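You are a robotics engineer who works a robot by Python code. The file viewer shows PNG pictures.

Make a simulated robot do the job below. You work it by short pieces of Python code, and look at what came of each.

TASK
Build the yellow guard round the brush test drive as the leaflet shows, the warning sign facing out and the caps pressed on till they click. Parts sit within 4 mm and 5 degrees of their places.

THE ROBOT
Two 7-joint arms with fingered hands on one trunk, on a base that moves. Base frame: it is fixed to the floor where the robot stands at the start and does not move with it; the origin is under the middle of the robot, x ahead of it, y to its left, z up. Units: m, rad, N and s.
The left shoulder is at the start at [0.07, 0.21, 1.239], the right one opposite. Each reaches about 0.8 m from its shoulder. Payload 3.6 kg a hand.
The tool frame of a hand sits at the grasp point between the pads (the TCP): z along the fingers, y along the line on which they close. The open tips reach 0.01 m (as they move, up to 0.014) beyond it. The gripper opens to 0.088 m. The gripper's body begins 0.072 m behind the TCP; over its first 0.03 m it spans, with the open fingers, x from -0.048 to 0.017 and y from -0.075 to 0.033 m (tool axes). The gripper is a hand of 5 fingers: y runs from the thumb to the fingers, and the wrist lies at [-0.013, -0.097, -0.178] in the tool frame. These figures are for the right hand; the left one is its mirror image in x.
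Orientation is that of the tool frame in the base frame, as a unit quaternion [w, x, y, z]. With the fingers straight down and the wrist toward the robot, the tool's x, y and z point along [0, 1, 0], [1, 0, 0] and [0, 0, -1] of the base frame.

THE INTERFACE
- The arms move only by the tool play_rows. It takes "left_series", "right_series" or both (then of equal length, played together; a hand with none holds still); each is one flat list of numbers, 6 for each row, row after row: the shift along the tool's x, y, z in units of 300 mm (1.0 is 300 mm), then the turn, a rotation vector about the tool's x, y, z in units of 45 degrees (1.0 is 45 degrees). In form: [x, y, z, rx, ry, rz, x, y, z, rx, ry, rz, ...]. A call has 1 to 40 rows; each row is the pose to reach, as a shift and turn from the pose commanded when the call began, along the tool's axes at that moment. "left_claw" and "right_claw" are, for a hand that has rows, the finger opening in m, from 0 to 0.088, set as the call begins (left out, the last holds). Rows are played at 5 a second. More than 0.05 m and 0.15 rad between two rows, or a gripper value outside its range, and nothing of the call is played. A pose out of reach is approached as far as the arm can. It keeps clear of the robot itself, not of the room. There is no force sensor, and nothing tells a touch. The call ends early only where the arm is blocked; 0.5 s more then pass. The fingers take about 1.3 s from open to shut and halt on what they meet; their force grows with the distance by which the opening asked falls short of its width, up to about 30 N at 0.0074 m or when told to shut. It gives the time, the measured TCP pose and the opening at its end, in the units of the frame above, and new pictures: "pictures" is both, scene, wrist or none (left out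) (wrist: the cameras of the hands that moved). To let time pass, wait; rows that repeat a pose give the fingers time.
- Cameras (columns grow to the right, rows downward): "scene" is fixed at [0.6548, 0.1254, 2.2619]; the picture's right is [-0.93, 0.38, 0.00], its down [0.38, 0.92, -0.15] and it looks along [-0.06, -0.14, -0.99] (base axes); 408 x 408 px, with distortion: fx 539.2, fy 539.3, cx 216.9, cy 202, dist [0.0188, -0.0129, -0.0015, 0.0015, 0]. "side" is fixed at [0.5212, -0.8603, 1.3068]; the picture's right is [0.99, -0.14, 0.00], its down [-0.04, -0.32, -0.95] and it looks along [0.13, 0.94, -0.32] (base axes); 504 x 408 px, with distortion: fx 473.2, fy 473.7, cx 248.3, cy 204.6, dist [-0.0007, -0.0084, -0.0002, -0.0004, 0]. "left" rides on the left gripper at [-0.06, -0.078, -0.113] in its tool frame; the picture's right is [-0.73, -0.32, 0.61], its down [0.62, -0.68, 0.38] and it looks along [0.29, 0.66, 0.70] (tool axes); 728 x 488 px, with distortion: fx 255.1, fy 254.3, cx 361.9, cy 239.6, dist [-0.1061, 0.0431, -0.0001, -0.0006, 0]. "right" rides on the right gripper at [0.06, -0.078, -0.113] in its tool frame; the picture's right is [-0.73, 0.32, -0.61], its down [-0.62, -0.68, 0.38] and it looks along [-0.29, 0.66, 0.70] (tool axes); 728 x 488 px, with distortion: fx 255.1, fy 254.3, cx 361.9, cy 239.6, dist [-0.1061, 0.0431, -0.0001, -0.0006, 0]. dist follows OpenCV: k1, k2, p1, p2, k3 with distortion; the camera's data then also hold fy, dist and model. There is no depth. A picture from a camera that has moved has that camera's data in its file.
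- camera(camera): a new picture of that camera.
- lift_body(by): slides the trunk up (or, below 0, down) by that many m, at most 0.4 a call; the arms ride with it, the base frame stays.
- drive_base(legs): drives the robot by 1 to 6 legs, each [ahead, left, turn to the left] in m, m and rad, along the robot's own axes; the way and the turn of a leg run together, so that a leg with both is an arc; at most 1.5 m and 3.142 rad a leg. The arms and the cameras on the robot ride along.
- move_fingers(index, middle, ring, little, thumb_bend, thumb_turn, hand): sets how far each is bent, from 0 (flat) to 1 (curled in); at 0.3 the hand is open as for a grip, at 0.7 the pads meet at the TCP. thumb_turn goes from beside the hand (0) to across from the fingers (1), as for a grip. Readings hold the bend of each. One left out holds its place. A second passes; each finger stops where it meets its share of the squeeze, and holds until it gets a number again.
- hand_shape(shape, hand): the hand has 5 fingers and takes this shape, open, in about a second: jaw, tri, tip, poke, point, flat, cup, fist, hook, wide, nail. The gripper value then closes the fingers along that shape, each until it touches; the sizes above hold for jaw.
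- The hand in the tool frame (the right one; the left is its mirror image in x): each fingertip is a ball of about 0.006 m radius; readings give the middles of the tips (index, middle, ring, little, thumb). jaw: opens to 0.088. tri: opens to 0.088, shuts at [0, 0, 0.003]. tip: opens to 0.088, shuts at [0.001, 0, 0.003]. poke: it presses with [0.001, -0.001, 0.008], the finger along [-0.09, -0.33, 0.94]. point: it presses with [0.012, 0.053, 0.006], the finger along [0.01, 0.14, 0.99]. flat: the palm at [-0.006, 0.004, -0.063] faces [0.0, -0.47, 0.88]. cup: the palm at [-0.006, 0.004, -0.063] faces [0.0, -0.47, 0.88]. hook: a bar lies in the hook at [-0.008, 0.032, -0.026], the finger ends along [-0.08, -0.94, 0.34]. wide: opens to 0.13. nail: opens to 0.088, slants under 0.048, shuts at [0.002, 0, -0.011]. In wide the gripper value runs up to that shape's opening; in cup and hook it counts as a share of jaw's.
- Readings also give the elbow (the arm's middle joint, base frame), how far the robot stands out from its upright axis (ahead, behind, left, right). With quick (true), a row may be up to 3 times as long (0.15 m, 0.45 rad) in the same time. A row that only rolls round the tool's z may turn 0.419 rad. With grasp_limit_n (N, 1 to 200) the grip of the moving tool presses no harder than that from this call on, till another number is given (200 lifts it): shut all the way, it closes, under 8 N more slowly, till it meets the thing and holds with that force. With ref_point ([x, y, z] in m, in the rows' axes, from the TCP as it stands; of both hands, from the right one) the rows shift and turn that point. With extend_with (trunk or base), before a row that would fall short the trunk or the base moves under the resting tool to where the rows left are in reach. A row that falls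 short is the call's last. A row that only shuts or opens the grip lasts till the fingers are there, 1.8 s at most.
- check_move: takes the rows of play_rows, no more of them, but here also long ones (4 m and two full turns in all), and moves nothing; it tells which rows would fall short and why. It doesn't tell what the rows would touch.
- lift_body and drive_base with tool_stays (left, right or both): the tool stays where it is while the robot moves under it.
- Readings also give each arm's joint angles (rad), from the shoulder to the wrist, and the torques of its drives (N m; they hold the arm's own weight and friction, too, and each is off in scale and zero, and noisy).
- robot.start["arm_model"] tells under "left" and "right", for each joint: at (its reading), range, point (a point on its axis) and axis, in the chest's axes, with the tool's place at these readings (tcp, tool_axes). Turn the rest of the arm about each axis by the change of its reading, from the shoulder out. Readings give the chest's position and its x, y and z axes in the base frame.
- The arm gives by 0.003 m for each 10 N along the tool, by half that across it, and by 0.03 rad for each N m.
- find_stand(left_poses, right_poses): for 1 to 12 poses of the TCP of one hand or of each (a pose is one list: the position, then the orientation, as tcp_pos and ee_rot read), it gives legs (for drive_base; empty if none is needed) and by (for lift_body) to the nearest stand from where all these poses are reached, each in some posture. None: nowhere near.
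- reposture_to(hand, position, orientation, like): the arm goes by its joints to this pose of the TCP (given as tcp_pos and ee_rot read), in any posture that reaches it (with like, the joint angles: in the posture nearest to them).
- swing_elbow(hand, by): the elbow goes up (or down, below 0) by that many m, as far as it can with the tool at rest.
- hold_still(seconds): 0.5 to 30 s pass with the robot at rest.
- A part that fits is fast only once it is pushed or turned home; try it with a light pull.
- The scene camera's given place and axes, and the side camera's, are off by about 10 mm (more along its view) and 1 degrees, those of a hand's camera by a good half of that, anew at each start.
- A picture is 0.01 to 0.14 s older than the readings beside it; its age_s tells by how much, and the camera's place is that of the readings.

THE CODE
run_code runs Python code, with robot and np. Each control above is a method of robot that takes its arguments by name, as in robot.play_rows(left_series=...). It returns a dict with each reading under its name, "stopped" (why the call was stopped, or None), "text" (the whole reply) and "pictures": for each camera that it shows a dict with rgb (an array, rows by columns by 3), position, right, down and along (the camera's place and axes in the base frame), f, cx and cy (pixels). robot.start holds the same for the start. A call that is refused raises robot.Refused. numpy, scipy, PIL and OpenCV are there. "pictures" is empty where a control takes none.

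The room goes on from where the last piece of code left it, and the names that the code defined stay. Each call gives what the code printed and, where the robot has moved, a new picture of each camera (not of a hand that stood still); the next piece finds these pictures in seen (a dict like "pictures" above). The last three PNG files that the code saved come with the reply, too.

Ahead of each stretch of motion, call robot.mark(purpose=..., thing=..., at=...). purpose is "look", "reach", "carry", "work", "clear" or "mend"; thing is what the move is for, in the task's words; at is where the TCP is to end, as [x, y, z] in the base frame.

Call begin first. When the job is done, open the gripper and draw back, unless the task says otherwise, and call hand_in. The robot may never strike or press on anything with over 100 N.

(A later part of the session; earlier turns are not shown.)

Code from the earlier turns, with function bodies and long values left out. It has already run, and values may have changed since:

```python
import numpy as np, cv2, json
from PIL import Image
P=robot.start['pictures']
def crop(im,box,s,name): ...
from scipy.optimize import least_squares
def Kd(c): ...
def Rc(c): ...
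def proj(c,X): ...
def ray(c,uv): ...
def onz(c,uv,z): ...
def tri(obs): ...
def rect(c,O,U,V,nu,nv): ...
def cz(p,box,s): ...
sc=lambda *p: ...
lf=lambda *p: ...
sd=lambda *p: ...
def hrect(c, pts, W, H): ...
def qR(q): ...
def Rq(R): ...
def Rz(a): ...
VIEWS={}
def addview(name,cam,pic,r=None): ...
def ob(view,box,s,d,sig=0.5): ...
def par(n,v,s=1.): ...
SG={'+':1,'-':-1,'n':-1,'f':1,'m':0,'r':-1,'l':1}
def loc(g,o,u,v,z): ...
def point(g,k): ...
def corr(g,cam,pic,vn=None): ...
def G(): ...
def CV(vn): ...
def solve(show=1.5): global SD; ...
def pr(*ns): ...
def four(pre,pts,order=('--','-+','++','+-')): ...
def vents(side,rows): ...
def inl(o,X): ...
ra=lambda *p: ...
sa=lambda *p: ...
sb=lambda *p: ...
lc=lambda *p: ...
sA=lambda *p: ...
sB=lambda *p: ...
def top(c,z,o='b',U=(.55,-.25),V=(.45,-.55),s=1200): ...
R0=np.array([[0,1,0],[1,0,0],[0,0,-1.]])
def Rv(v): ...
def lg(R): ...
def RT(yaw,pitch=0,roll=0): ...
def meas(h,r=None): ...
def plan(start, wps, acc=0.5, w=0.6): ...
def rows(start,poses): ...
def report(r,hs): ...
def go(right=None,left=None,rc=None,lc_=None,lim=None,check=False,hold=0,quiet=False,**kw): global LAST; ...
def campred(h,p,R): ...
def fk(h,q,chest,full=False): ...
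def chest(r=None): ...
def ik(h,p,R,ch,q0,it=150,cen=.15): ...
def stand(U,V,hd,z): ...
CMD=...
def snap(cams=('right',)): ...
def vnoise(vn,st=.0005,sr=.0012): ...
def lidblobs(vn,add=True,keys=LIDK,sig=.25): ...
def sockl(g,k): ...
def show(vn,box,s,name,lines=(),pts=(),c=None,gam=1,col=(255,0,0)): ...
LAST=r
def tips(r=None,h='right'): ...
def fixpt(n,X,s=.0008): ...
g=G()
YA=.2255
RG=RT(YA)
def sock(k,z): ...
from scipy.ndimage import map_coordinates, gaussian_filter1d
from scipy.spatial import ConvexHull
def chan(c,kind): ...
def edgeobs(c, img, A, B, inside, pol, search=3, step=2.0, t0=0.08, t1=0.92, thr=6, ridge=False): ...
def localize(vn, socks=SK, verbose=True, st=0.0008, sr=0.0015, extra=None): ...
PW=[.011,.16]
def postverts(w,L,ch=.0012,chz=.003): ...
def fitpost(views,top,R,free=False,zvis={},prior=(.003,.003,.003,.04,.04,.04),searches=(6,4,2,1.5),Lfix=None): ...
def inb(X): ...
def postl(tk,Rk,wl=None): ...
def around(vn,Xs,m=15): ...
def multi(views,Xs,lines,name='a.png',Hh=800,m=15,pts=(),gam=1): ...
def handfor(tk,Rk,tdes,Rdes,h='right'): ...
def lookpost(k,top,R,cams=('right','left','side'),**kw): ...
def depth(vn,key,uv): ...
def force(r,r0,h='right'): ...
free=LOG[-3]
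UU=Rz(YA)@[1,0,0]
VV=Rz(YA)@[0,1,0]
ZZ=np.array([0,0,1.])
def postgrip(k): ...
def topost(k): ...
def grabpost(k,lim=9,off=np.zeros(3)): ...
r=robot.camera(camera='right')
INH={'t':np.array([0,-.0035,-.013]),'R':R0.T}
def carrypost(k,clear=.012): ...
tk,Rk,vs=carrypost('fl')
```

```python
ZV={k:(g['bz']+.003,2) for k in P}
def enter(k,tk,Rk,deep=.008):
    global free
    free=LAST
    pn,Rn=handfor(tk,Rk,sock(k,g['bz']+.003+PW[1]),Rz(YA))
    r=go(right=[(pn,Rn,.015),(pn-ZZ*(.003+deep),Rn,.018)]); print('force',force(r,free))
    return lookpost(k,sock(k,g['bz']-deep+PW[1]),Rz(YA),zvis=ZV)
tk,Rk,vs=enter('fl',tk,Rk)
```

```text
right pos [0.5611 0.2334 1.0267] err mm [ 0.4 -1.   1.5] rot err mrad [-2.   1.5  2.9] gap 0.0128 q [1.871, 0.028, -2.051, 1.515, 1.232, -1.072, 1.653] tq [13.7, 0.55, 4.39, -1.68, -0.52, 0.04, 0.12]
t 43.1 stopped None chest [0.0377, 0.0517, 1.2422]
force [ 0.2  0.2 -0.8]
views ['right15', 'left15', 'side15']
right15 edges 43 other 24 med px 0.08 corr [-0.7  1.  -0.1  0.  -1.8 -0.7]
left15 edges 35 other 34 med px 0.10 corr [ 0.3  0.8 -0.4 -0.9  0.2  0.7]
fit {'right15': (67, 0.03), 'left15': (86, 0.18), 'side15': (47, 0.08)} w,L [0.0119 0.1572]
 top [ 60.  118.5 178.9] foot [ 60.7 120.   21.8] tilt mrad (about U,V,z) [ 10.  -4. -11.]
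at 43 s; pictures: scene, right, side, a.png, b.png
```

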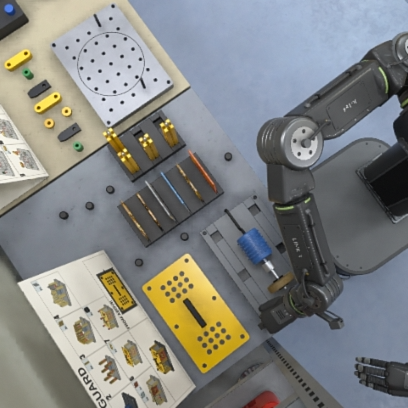

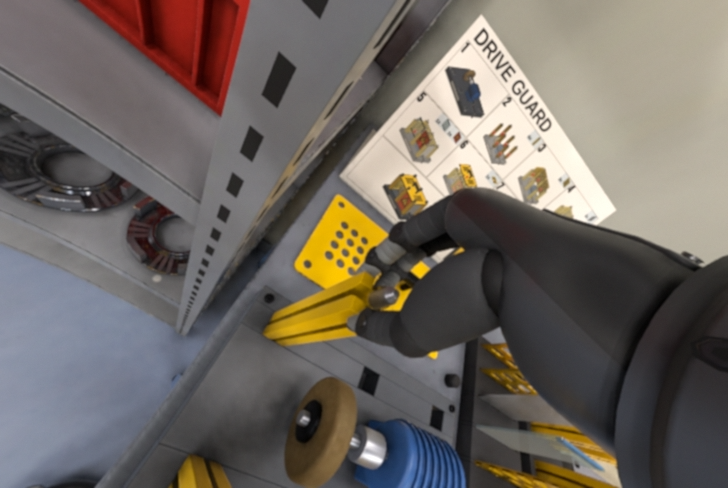

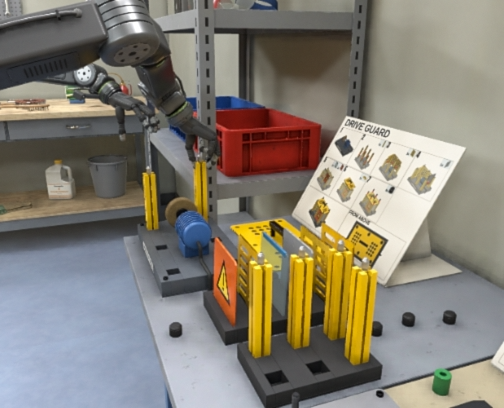

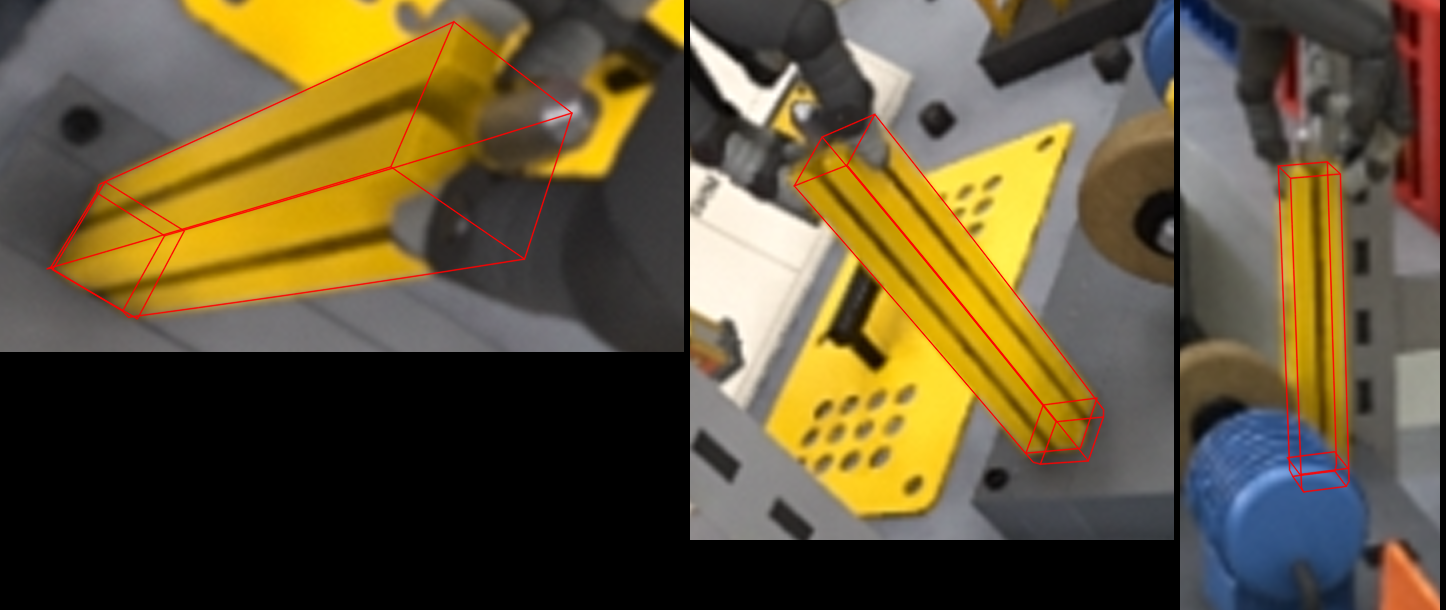

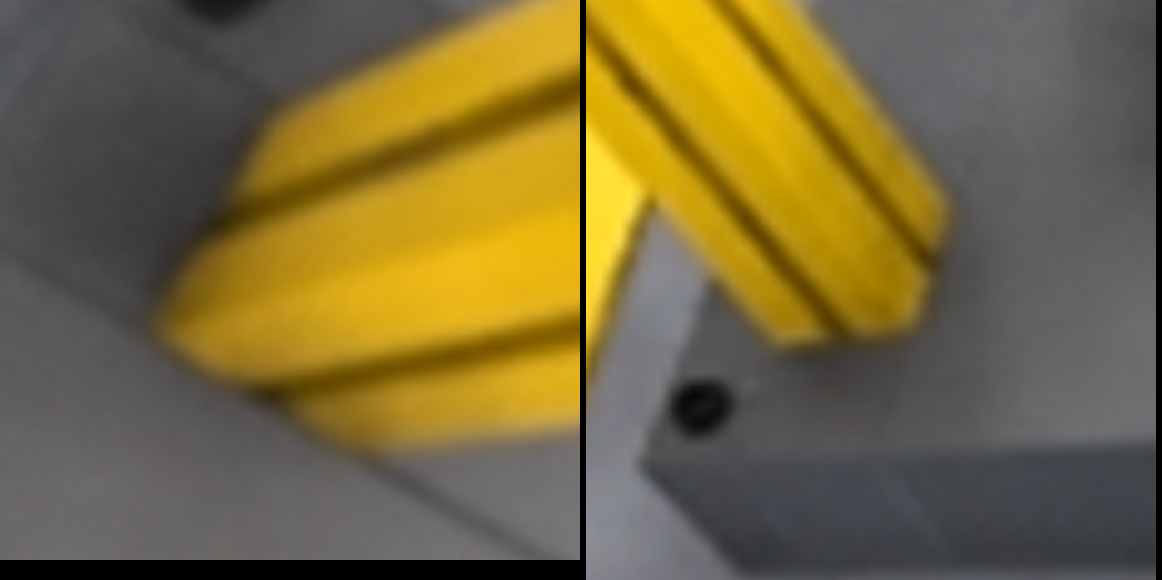

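```python
def seat(k,tk,Rk,over=.003):
    pn,Rn=CMD['right']; d=sock(k,g['tz']+.163)-tk; d[:2]*=.7
    robot.mark(purpose='work',thing='post',at=(pn+d).tolist())
    r=go(right=[(pn+d-ZZ*over,Rn,.025)]); print('force',force(r,free))
    robot.mark(purpose='clear',thing='post',at=(pn+d+ZZ*.08).tolist())
    r=go(right=[(pn+d-ZZ*.0005,Rn,.005)],rc=.066,hold=1); print('force',force(r,free),r['right_fingertips'][4])
    return lookpost(k,sock(k,g['tz']+.163),Rz(YA),zvis=ZV)
tk,Rk,vs=seat('fl',tk,Rk)
```

```text
right pos [0.561  0.2355 1.0069] err mm [0.6 0.1 0.7] rot err mrad [-2.   1.6  0.1] gap 0.0127 q [1.831, 0.012, -2.066, 1.496, 1.196, -1.061, 1.676] tq [13.19, 0.48, 4.16, -1.49, -0.37, 0.22, 0.06]
t 44.5 stopped None chest [0.0375, 0.0515, 1.2423]
force [ 0.3  0.9 -2.2]
right pos [0.5608 0.2355 1.009 ] err mm [0.4 0.1 0.3] rot err mrad [-2.   1.5  2.9] gap 0.0649 q [1.834, 0.017, -2.063, 1.503, 1.197, -1.063, 1.674] tq [14.37, 0.91, 4.37, -1.5, -0.31, 0.01, 0.06]
t 46.7 stopped None chest [0.0374, 0.0516, 1.2422]
force [-1.2 -0.6  0.5] [0.0004, -0.0403, 0.0013]
views ['right16', 'left16', 'side16']
right16 edges 31 other 24 med px 0.13 corr [-0.6 -0.3 -0.9 -0.1 -0.1  0.9]
left16 edges 35 other 34 med px 0.10 corr [ 0.3  0.6 -0.2 -0.9  0.6  0.8]
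fit {'right16': (60, 0.05), 'left16': (65, 0.13), 'side16': (40, 0.08)} w,L [0.0119 0.1572]
 top [ 60.6 119.5 161.8] foot [ 60.7 119.8   4.6] tilt mrad (about U,V,z) [  2.  -0. -32.]
at 47 s; pictures: scene, right, side, a.png, b.png
```

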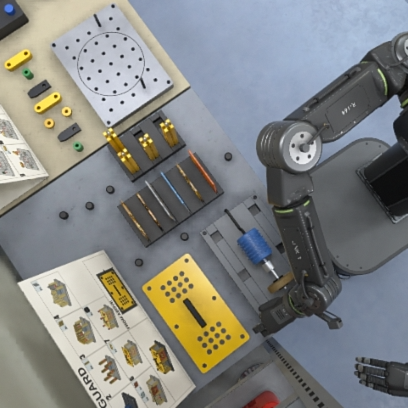

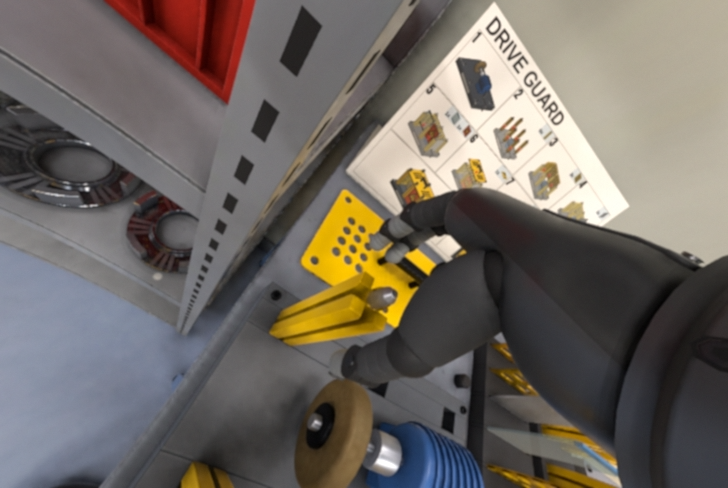

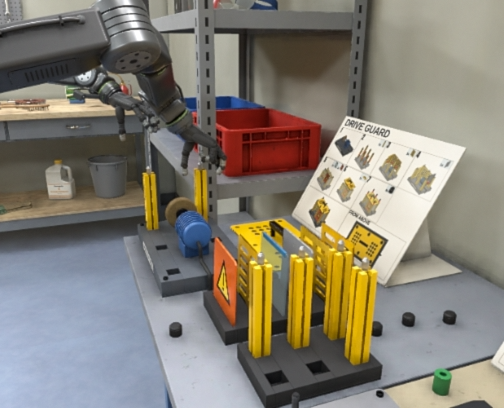

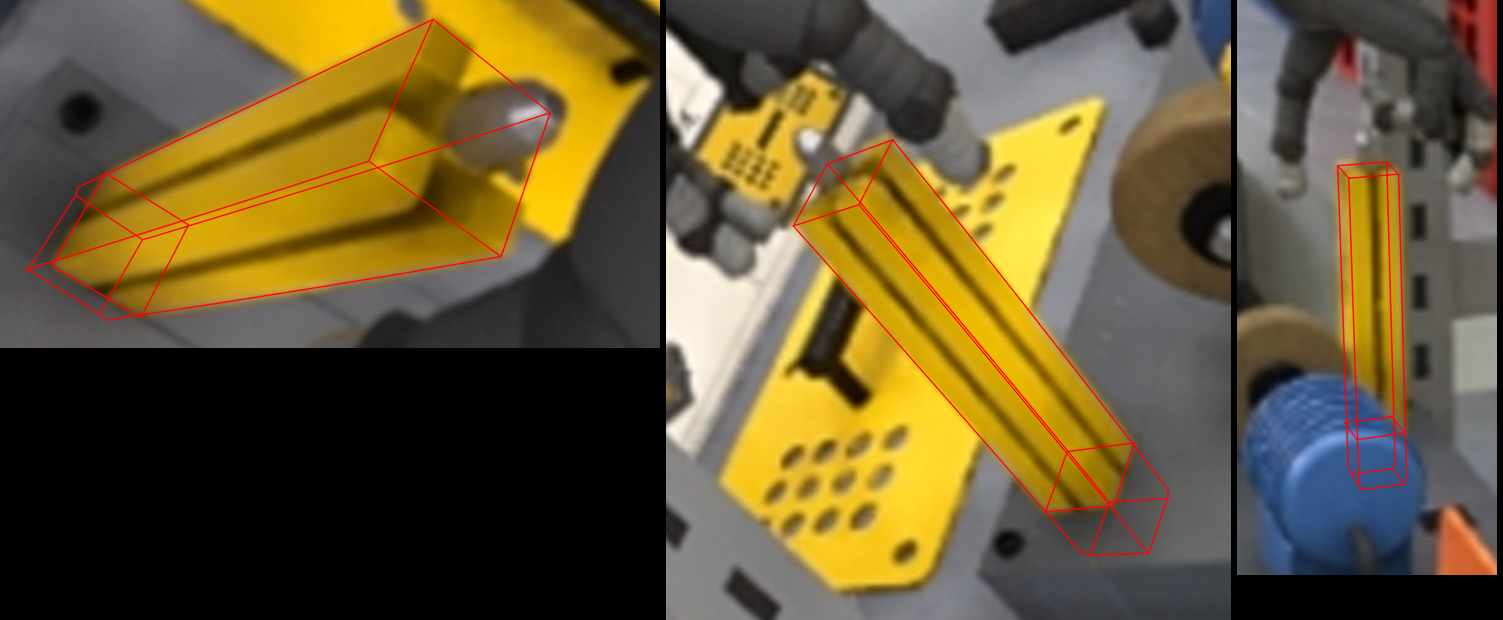

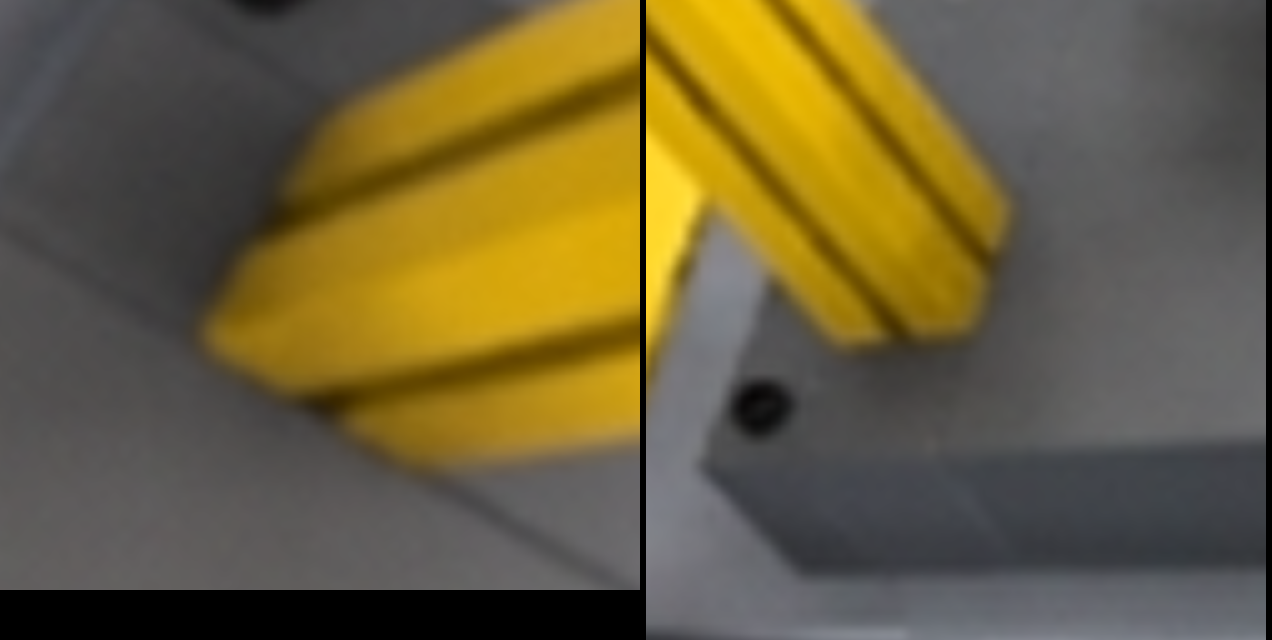

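```python
def postgrip(k): return point(G(),f'po_{k}_c')+.0035*UU-.017*ZZ
INH['t']=np.array([0,-.004,-.016])
def grabpost(k,lim=14,off=np.zeros(3)):
    pg=postgrip(k)+off; e=meas('right')[0]-CMD['right'][0]; e[2]=0; pc=pg-.6*e-.0007*UU
    r=go(right=[(pc+[0,0,.035],RG,.05,.01),(pc,RG,.06)],rc=.038)
    print('off target mm (U,V,z)',np.round(Rz(-YA)@(meas('right')[0]-pg)*1e3,1))
    r=go(right=[(pc,RG,.02)],rc=0.,lim=lim); print(r['right_fingertips'])
    vs=snap(('right','side'))
    a=show(vs[0],(240,170,440,400),4,None); b=show(vs[1],(230,170,410,400),4,None); Image.fromarray(np.hstack([a,b])).save('c.png')
    return vs
vs=topost('fr')
```

```text
right pos [ 0.7564 -0.3146  1.0426] err mm [ 0.5 -1.4 -0.3] rot err mrad [ 1.6 -1.2 -4.5] gap 0.0649 q [1.721, 1.018, -1.948, 0.963, 1.878, -0.771, -0.162] tq [12.9, -1.06, 4.13, -0.64, 0.06, 0.49, 0.12]
t 52.1 stopped None chest [0.0358, 0.0481, 1.2443]
views ['right17']
at 52 s; pictures: scene, right, side, a.png
```

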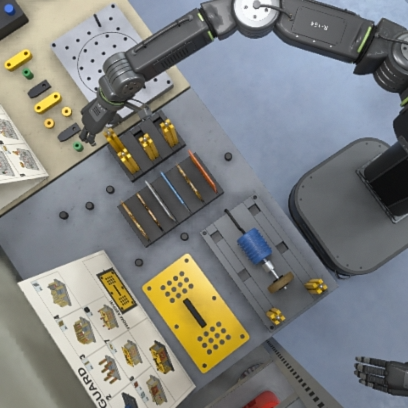

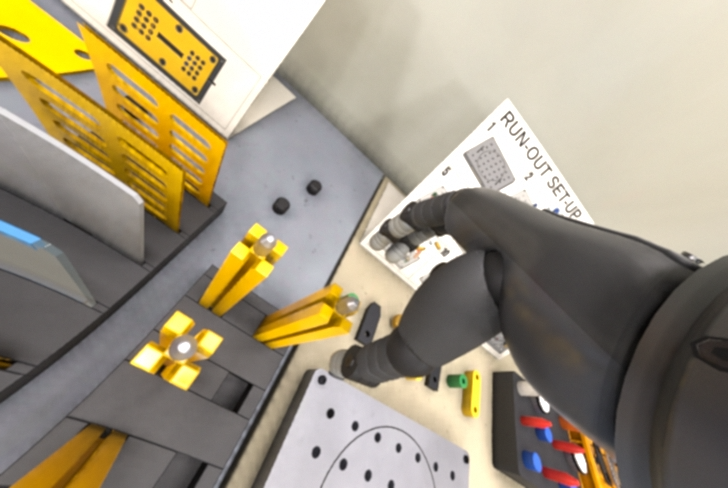

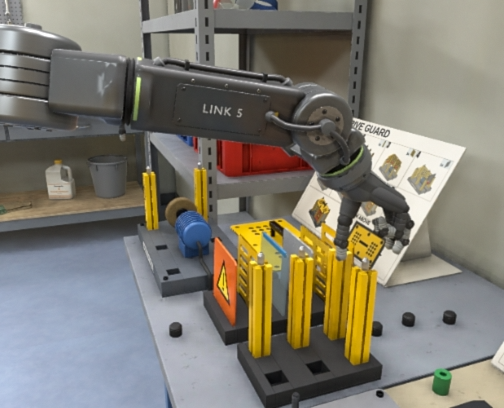

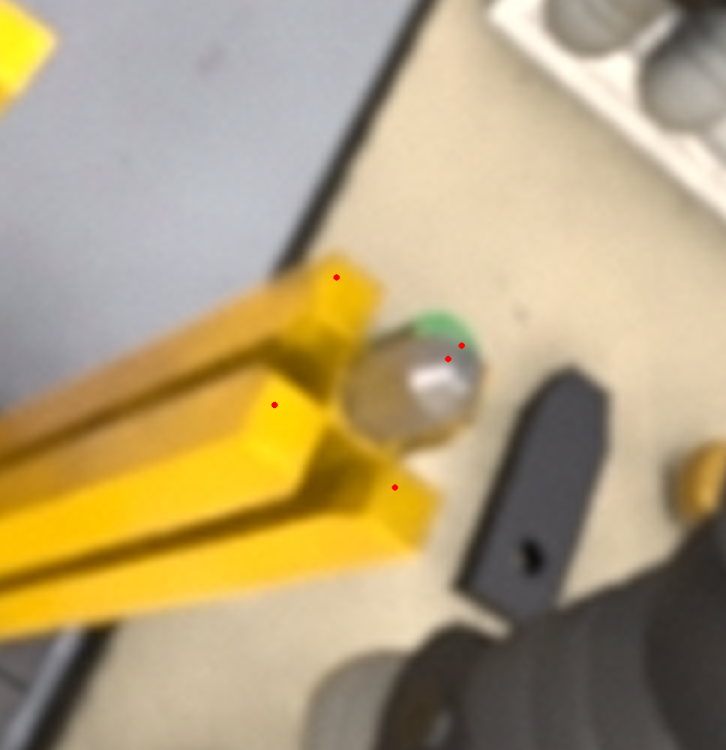

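```python
def postoff(vn,k,d):
    pk=[point(g,f'po_{k}_{o}') for o in('--','-+','++','+-','s')]; b=around(vn,pk,45); c=CV(vn)
    o=np.mean([onz(c,cz(p,b,6),g['ph'])[0]-point(g,f'po_{k}_{n}') for n,p in d.items()],0); print('post off mm',np.round(Rz(-YA)@o*1e3,1)); return o
off=postoff(vs[0],'fr',{'++':(345,293),'-+':(283,423),'--':(405,508)})
vs=grabpost('fr',off=off)
if .012<LAST['right_finger_gap']<.026: tk,Rk,vs=carrypost('fm',.011)
```

```text
post off mm [-1.1 -1.9  0. ]
right pos [ 0.7538 -0.3155  0.9988] err mm [-0.5 -1.   0.9] rot err mrad [ 1.6 -1.2 -4.5] gap 0.0377 q [1.613, 1.011, -1.922, 0.946, 1.892, -0.686, -0.185] tq [12.11, -0.27, 3.91, -0.65, 0.07, 0.51, 0.13]
t 53.6 stopped None chest [0.0358, 0.0481, 1.2443]
off target mm (U,V,z) [-1.5  0.1  0.9]
right pos [ 0.7536 -0.3153  0.9986] err mm [-0.7 -0.8  0.7] rot err mrad [ 1.6 -1.2 -4.5] gap 0.0194 q [1.611, 1.011, -1.922, 0.948, 1.892, -0.686, -0.185] tq [12.44, -0.38, 4.0, -0.82, 0.13, 0.41, 0.09]
t 55.1 stopped None chest [0.0357, 0.0482, 1.2443]
[[0.0064, 0.0101, 0.0029], [-0.0068, 0.0161, 0.004], [-0.021, -0.0063, -0.0454], [-0.0297, -0.0069, -0.0523], [0.0001, -0.0199, 0.0024]]
views ['right18', 'side18']
26 rows every row is in reach
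right fingertips at the last pose, as now bent (base frame): [[0.593, 0.127, 1.032], [0.602, 0.114, 1.031], [0.583, 0.096, 1.081], [0.584, 0.087, 1.087], [0.565, 0.113, 1.032]]
right pos [0.5843 0.118  1.0348] err mm [-0.2  0.5 -0.5] rot err mrad [ 0.3 -2.8 -4.5] gap 0.0108 q [1.96, 0.363, -2.14, 1.808, 1.115, -1.002, 1.627] tq [13.86, 0.25, 4.65, -1.33, -0.61, 0.12, 0.1]
t 61.3 stopped None chest [0.0369, 0.0509, 1.243]
[[0.0081, 0.0087, 0.0028], [-0.0071, 0.0105, 0.0017], [-0.021, -0.0043, -0.0549], [-0.0321, -0.0045, -0.06], [0.0, -0.0152, 0.0031]]
views ['right19', 'left19', 'side19']
right19 edges 68 other 36 med px 0.11 corr [ 0.2 -0.2 -0.7 -0.2 -1.1 -0.7]
left19 edges 35 other 32 med px 0.12 corr [ 1.1  0.1  0.  -0.1  1.7  0.7]
fit {'right19': (63, 0.07), 'left19': (77, 0.2), 'side19': (43, 0.16)} w,L [0.0119 0.1572]
 top [ 54.9   2.8 198.5] foot [69.  -2.1 42. ] tilt mrad (about U,V,z) [-32. -89.  26.]
at 61 s; pictures: scene, right, side, c.png, a.png, b.png
```

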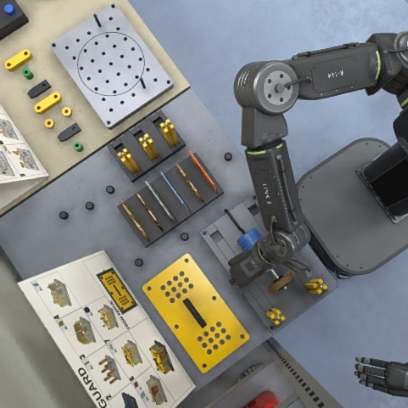

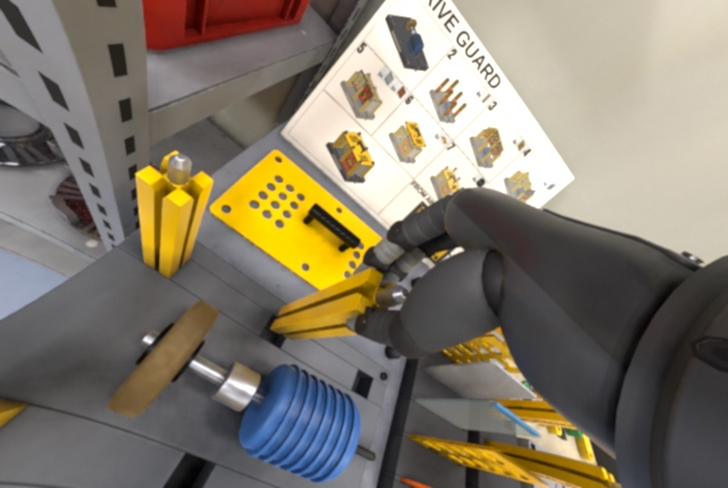

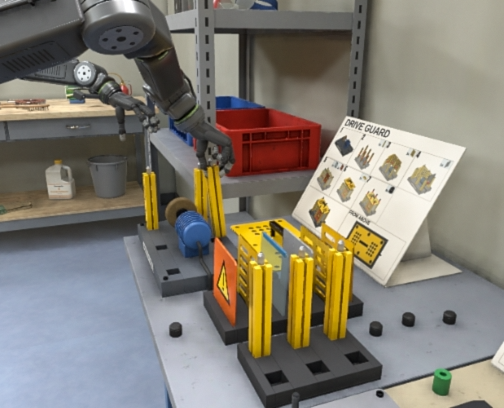

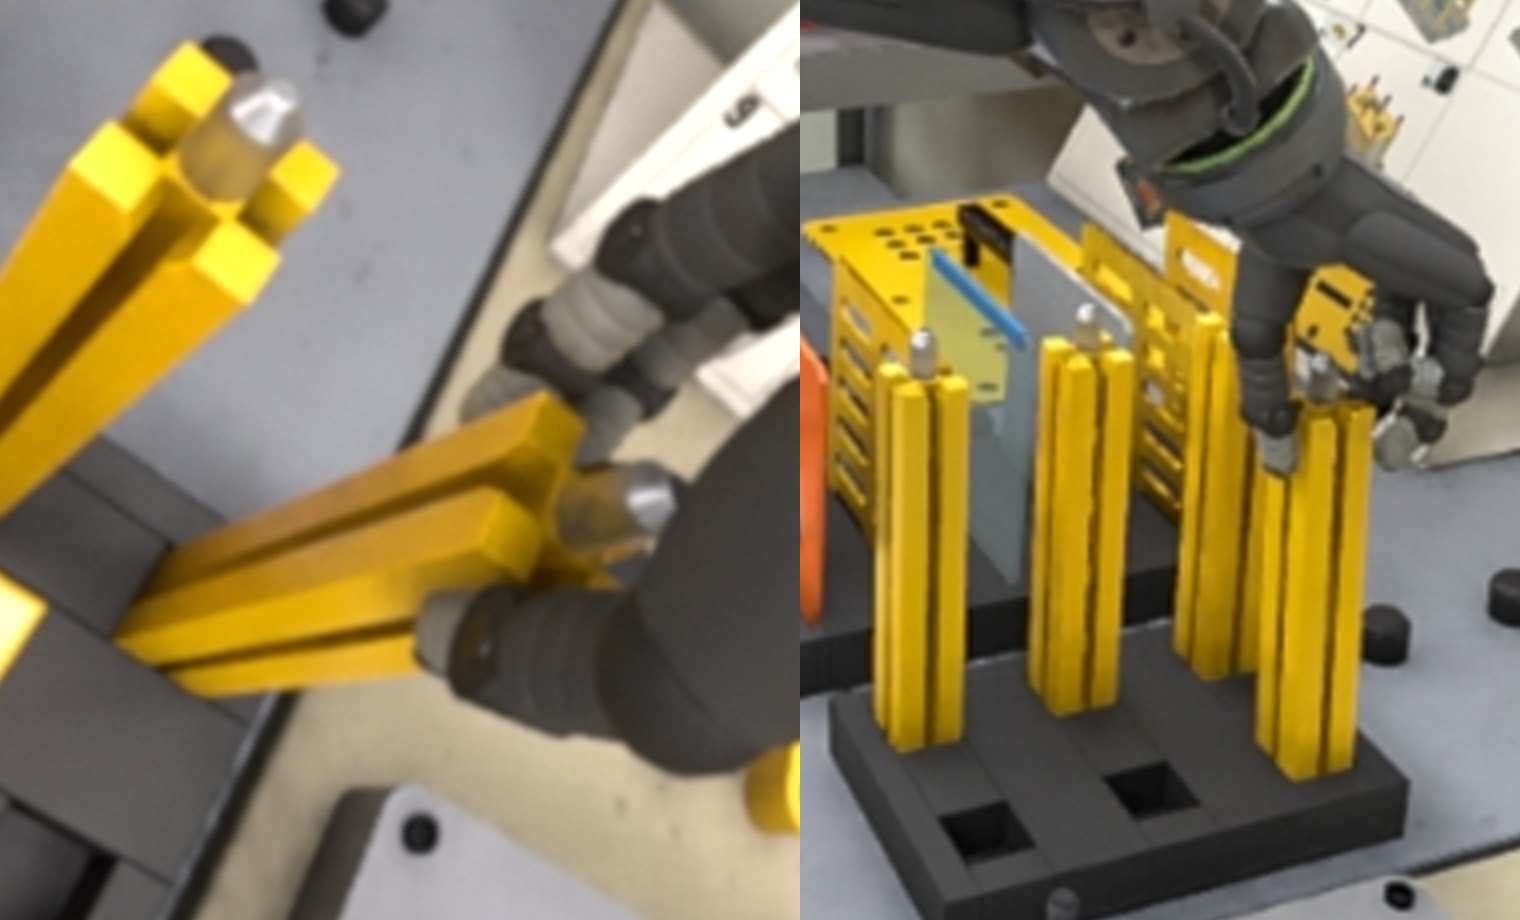

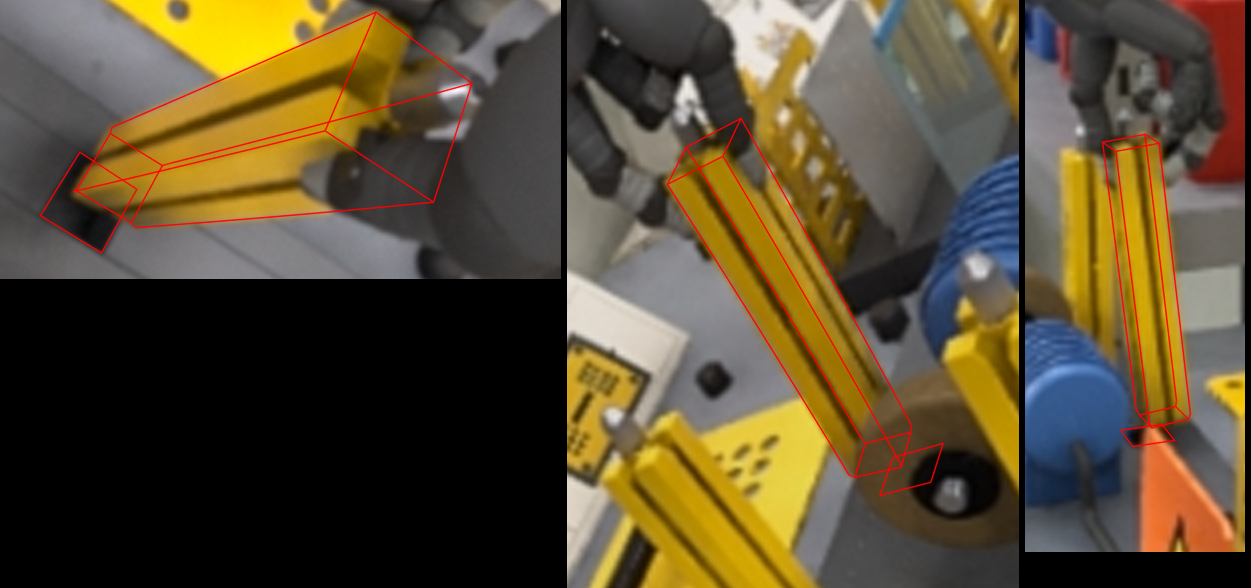

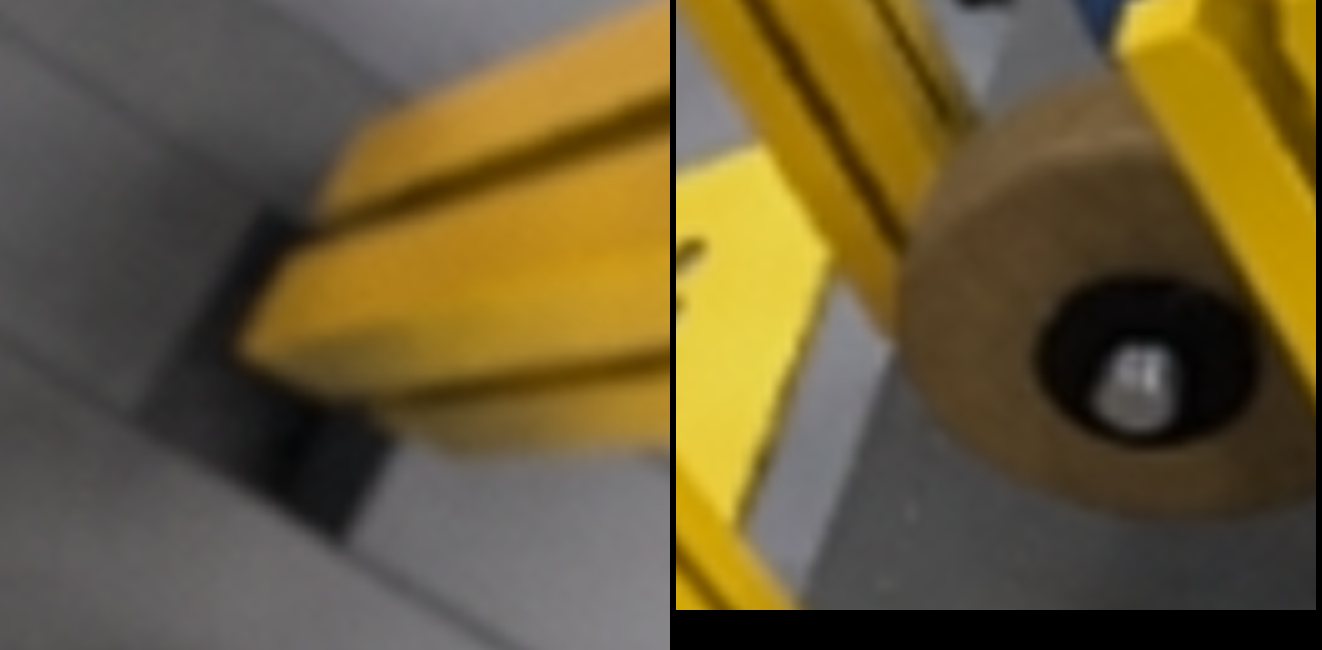

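```python
def hover(k,tk,Rk,clear=.005):
    top=sock(k,g['bz']+clear+PW[1]); pn,Rn=handfor(tk,Rk,top,Rz(YA))
    r=go(right=[(pn,Rn,.04)])
    return lookpost(k,top,Rz(YA))
tk,Rk,vs=hover('fm',tk,Rk)
```

```text
right pos [0.5888 0.1164 1.0301] err mm [0.2 0.6 0.4] rot err mrad [-2.4  0.8  1.5] gap 0.0108 q [1.934, 0.374, -2.119, 1.733, 1.248, -0.977, 1.515] tq [13.85, 0.21, 4.89, -1.67, -0.35, 0.19, 0.09]
t 62.2 stopped None chest [0.0371, 0.0509, 1.243]
views ['right20', 'left20', 'side20']
right20 edges 74 other 32 med px 0.16 corr [-0.1  0.1 -0.3 -0.5 -0.1  0.7]
left20 edges 33 other 34 med px 0.10 corr [1.1 0.1 0.1 0.  1.7 0.8]
fit {'right20': (58, 0.09), 'left20': (61, 0.4), 'side20': (50, 0.2)} w,L [0.0119 0.1572]
 top [ 61.3  -1.5 190.8] foot [60.7 -1.2 33.6] tilt mrad (about U,V,z) [  2.   4. -84.]
at 62 s; pictures: scene, right, side, a.png, b.png
```

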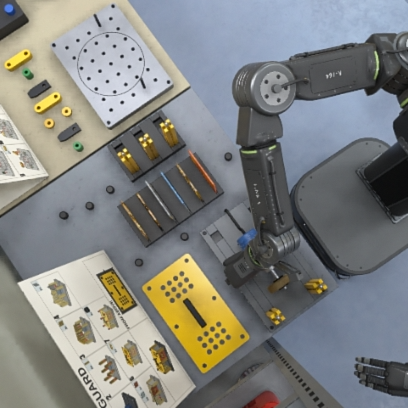

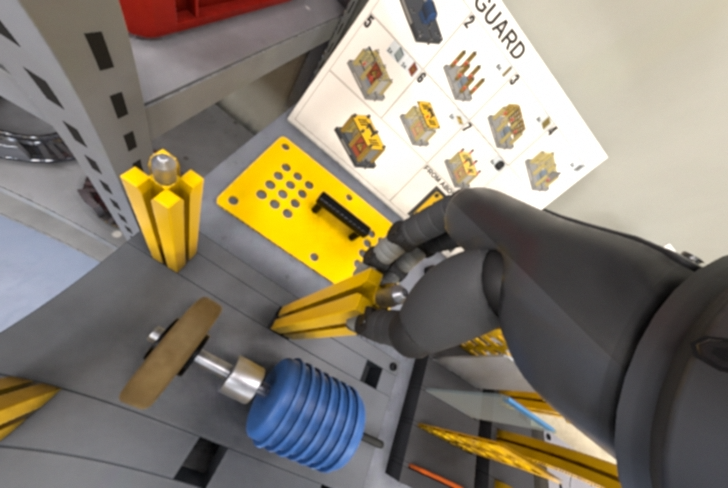

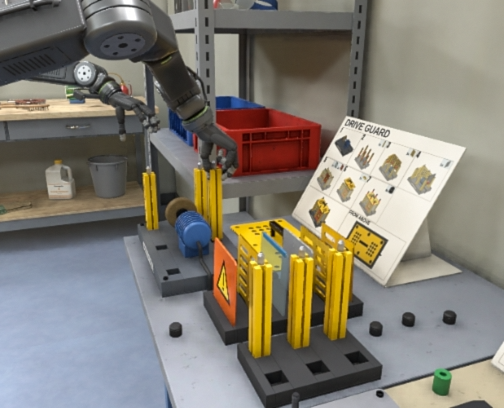

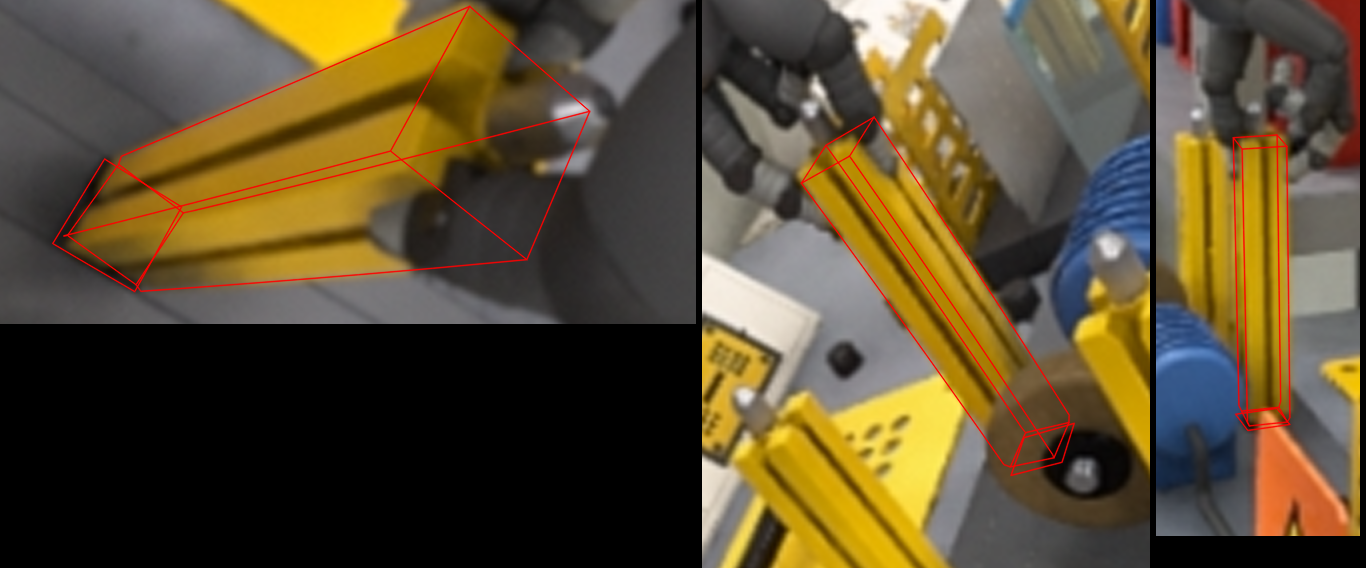

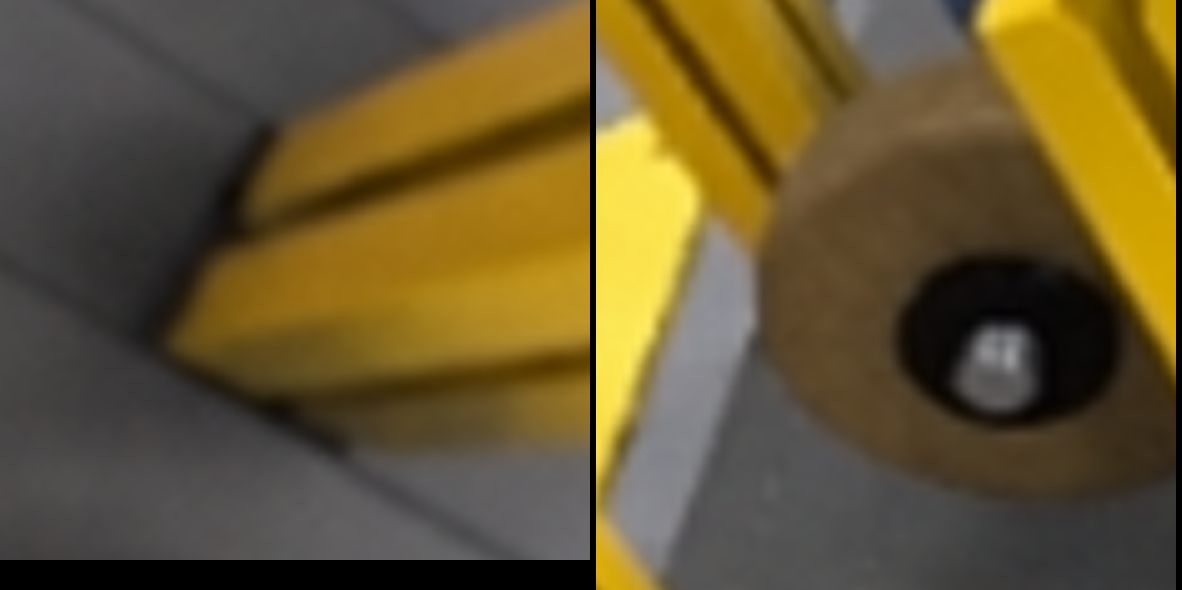

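```python
def fitpost(views,top,R,free=False,zvis={},prior=(.003,.003,.003,.04,.04,.03),searches=(5,3,2,1.5,1.5),Lfix=None):
    x=np.r_[np.zeros(6),PW]; top0=np.array(top,float); R0_=R.copy(); I=np.eye(12); CC={vn:CV(vn) for vn in views}
    IM={vn:(chan(CC[vn],'y'),CC[vn]['rgb'][...,0].astype(np.float32)) for vn in views}
    for se in searches:
        Rk=Rv(x[3:6])@R0_; tk=top0+x[:3]; D=[]
        for vn in views:
            c=CC[vn]; Y,Lm=IM[vn]; Vt=postverts(*x[6:]); W=Vt@Rk.T+tk; cam=VIEWS[vn]['cam']; sv=se*(1 if cam in('left','right') else .6)
            und=(W-c['position'])@Rc(c); hv=ConvexHull(und[:,:2]/und[:,2:]).vertices; z0,z1=zvis.get(cam,(0,2))
            yv=lambda u:map_coordinates(Y,[[u[1]],[u[0]]],order=1)[0]
            for i,j in zip(hv,np.roll(hv,-1)):
                if i>j: i,j=j,i
                if j<4: 
                    if cam=='right': continue
                    rg=[(.05,.25),(.75,.95)]
                elif i<4: rg=[(.13,.97)]
                elif i>=8: rg=[(.08,.3),(.7,.92)]
                else: continue
                for t0,t1 in rg:
                    for t,uv,n,s in edgeobs(c,Y,W[i],W[j],W.mean(0),1,sv,t0=t0,t1=t1,thr=10):
                        if z0<(W[i]+t*(W[j]-W[i]))[2]<z1 and yv(uv+2.5*n)<45 and yv(uv-2*n)>55: D.append((vn,I[i]*(1-t)+I[j]*t,uv,n,.5))
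            if se<=3:
                for k in range(4):
                    a=(I[k]+I[(k+1)%4])/2; b=(I[k+4]+I[(k+1)%4+4])/2; nf=a@W-W[:4].mean(0); vd=c['position']-b@W; vd[2]=0
                    if nf@vd/np.linalg.norm(nf)/np.linalg.norm(vd)<.4: continue
                    for t,uv,n,s in edgeobs(c,Lm,a@W,b@W,W[k],-1,min(sv,2),t0=.2,t1=.95,thr=5,ridge=True):
                        m=a*(1-t)+b*t
                        if z0<(m@W)[2]<z1 and min(yv(uv+3*n),yv(uv-3*n))>55: D.append((vn,m,uv,n,.7))
        DD={vn:[np.array([d[k] for d in D if d[0]==vn]) for k in(1,2,3,4)] for vn in views}
        def res(x,raw=False):
            W=postverts(*x[6:])@(Rv(x[3:6])@R0_).T+top0+x[:3]; o={}
            for vn,(M,U,N,S) in DD.items():
                if len(M): o[vn]=((proj(CC[vn],M@W)-U)*N).sum(1)/(1 if raw else S)
            if raw: return o
            e=np.concatenate(list(o.values())); k=max(1.5,se*.8)
            return np.r_[e/(1+(e/k)**2)**.4,x[:6]/prior,(x[6:]-PW)/(np.array([.001,.01]) if free else np.array([.0002,1e-5]))]
        s=least_squares(res,x,x_scale=[1e-3]*3+[1e-2]*3+[1e-3]*2); x=s.x
    Rk=Rv(x[3:6])@R0_; tk=top0+x[:3]; bot=tk+Rk@[0,0,-x[7]]
    print('fit',{vn:(len(e),round(float(np.median(np.abs(e))),2)) for vn,e in res(x,True).items()},'w,L',x[6:])
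    print(' top',inb(tk),'foot',inb(bot),'tilt mrad (about U,V,z)',np.round(Rz(-YA)@lg(Rk@Rz(-YA))*1e3))
    return tk,Rk,x[6:]
fitpost(['right11','left11','side11'],sock('nl',g['tz']+.163),Rz(YA),zvis=ZV)
fitpost(['right16','left16','side16'],sock('fl',g['tz']+.163),Rz(YA),zvis=ZV)
fitpost(['right19','left19','side19'],loc(g,'b',.055,.0028,g['tz']+.1985),Rz(YA)@Rv([-.03,-.089,0]))
tk,Rk,wl=fitpost(vs,sock('fm',g['bz']+.005+PW[1]),Rz(YA))
multi(vs,[tk+[0,0,.02],sock('fm',.87)],postl(tk,Rk,wl)+[sockl(g,'fm')],m=25,Hh=650)
```

```text
fit {'right11': (126, 0.1), 'left11': (106, 0.15), 'side11': (67, 0.12)} w,L [0.0119 0.1572]
 top [-59.4 119.7 163.1] foot [-59.8 120.1   5.9] tilt mrad (about U,V,z) [3. 2. 2.]
fit {'right16': (115, 0.07), 'left16': (84, 0.11), 'side16': (54, 0.11)} w,L [0.0119 0.1572]
 top [ 60.5 119.6 162.3] foot [ 60.4 119.8   5.1] tilt mrad (about U,V,z) [ 1.  1. -2.]
fit {'right19': (113, 0.12), 'left19': (93, 0.2), 'side19': (63, 0.07)} w,L [0.0119 0.1572]
 top [ 54.6   3.  198.9] foot [68.8 -2.1 42.4] tilt mrad (about U,V,z) [-35. -89.  53.]
fit {'right20': (107, 0.12), 'left20': (90, 0.14), 'side20': (59, 0.11)} w,L [0.0118 0.1572]
 top [ 60.   -0.4 194.4] foot [60.1 -1.3 37.2] tilt mrad (about U,V,z) [-5. -1. 41.]
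at 62 s; pictures: a.png
```

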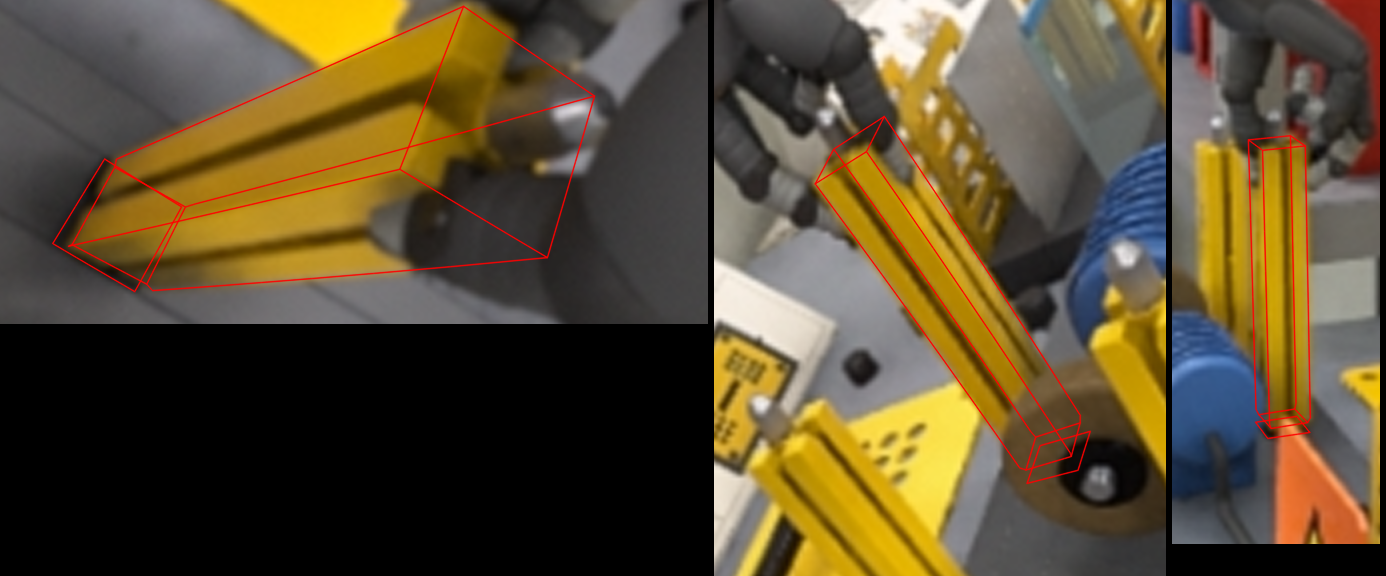

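```python
tk,Rk,vs=enter('fm',tk,Rk)
if inb(tk)[2]<184: tk,Rk,vs=seat('fm',tk,Rk)
```

```text
right pos [0.5892 0.1161 1.0162] err mm [0.7 0.1 0.2] rot err mrad [-3.8  0.  -0.2] gap 0.011 q [1.922, 0.356, -2.142, 1.731, 1.22, -0.977, 1.59] tq [13.9, -0.24, 4.61, -1.46, -0.48, 0.18, 0.16]
t 63.6 stopped None chest [0.0365, 0.0507, 1.242]
force [ 0.4  0.2 -0.5]
views ['right21', 'left21', 'side21']
right21 edges 64 other 34 med px 0.12 corr [-0.7 -0.4 -0.4 -1.4 -2.3 -0.7]
left21 edges 35 other 34 med px 0.11 corr [ 1.2  0.1  0.1 -0.1  1.8  0.7]
fit {'right21': (107, 0.09), 'left21': (78, 0.13), 'side21': (54, 0.07)} w,L [0.0118 0.1572]
 top [ 58.9   0.4 181.7] foot [60.   0.5 24.5] tilt mrad (about U,V,z) [  1.  -7. -23.]
right pos [0.5896 0.1164 0.9981] err mm [0.3 0.5 3.8] rot err mrad [-2.4 -1.2 -3.1] gap 0.0111 q [1.876, 0.347, -2.152, 1.71, 1.176, -0.962, 1.609] tq [11.07, 0.02, 3.17, -0.94, 0.01, 0.05, 0.03]
t 65.0 stopped None chest [0.036, 0.0503, 1.2407]
force [-0.3 -0.3 -5.4]
right pos [0.5893 0.1164 0.996 ] err mm [ 0.   0.5 -0.8] rot err mrad [-2.3 -1.3 -0.3] gap 0.0673 q [1.874, 0.347, -2.152, 1.712, 1.173, -0.962, 1.613] tq [13.9, -0.52, 4.53, -1.37, -0.24, 0.04, 0.08]
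t 67.3 stopped None chest [0.038, 0.0514, 1.2412]
force [-1.1 -0.5  0.1] [-0.0002, -0.0404, 0.003]
views ['right22', 'left22', 'side22']
right22 edges 39 other 38 med px 0.08 corr [ 0.2  0.8 -0.  -0.8 -0.5 -0.5]
left22 edges 35 other 34 med px 0.10 corr [ 1.1  0.   0.  -0.   1.7  0.9]
fit {'right22': (91, 0.09), 'left22': (63, 0.17), 'side22': (49, 0.08)} w,L [0.0118 0.1572]
 top [ 59.9   0.2 162.9] foot [60.1  0.4  5.7] tilt mrad (about U,V,z) [ 2. -1. -7.]
at 67 s; pictures: scene, right, side, a.png, b.png
```

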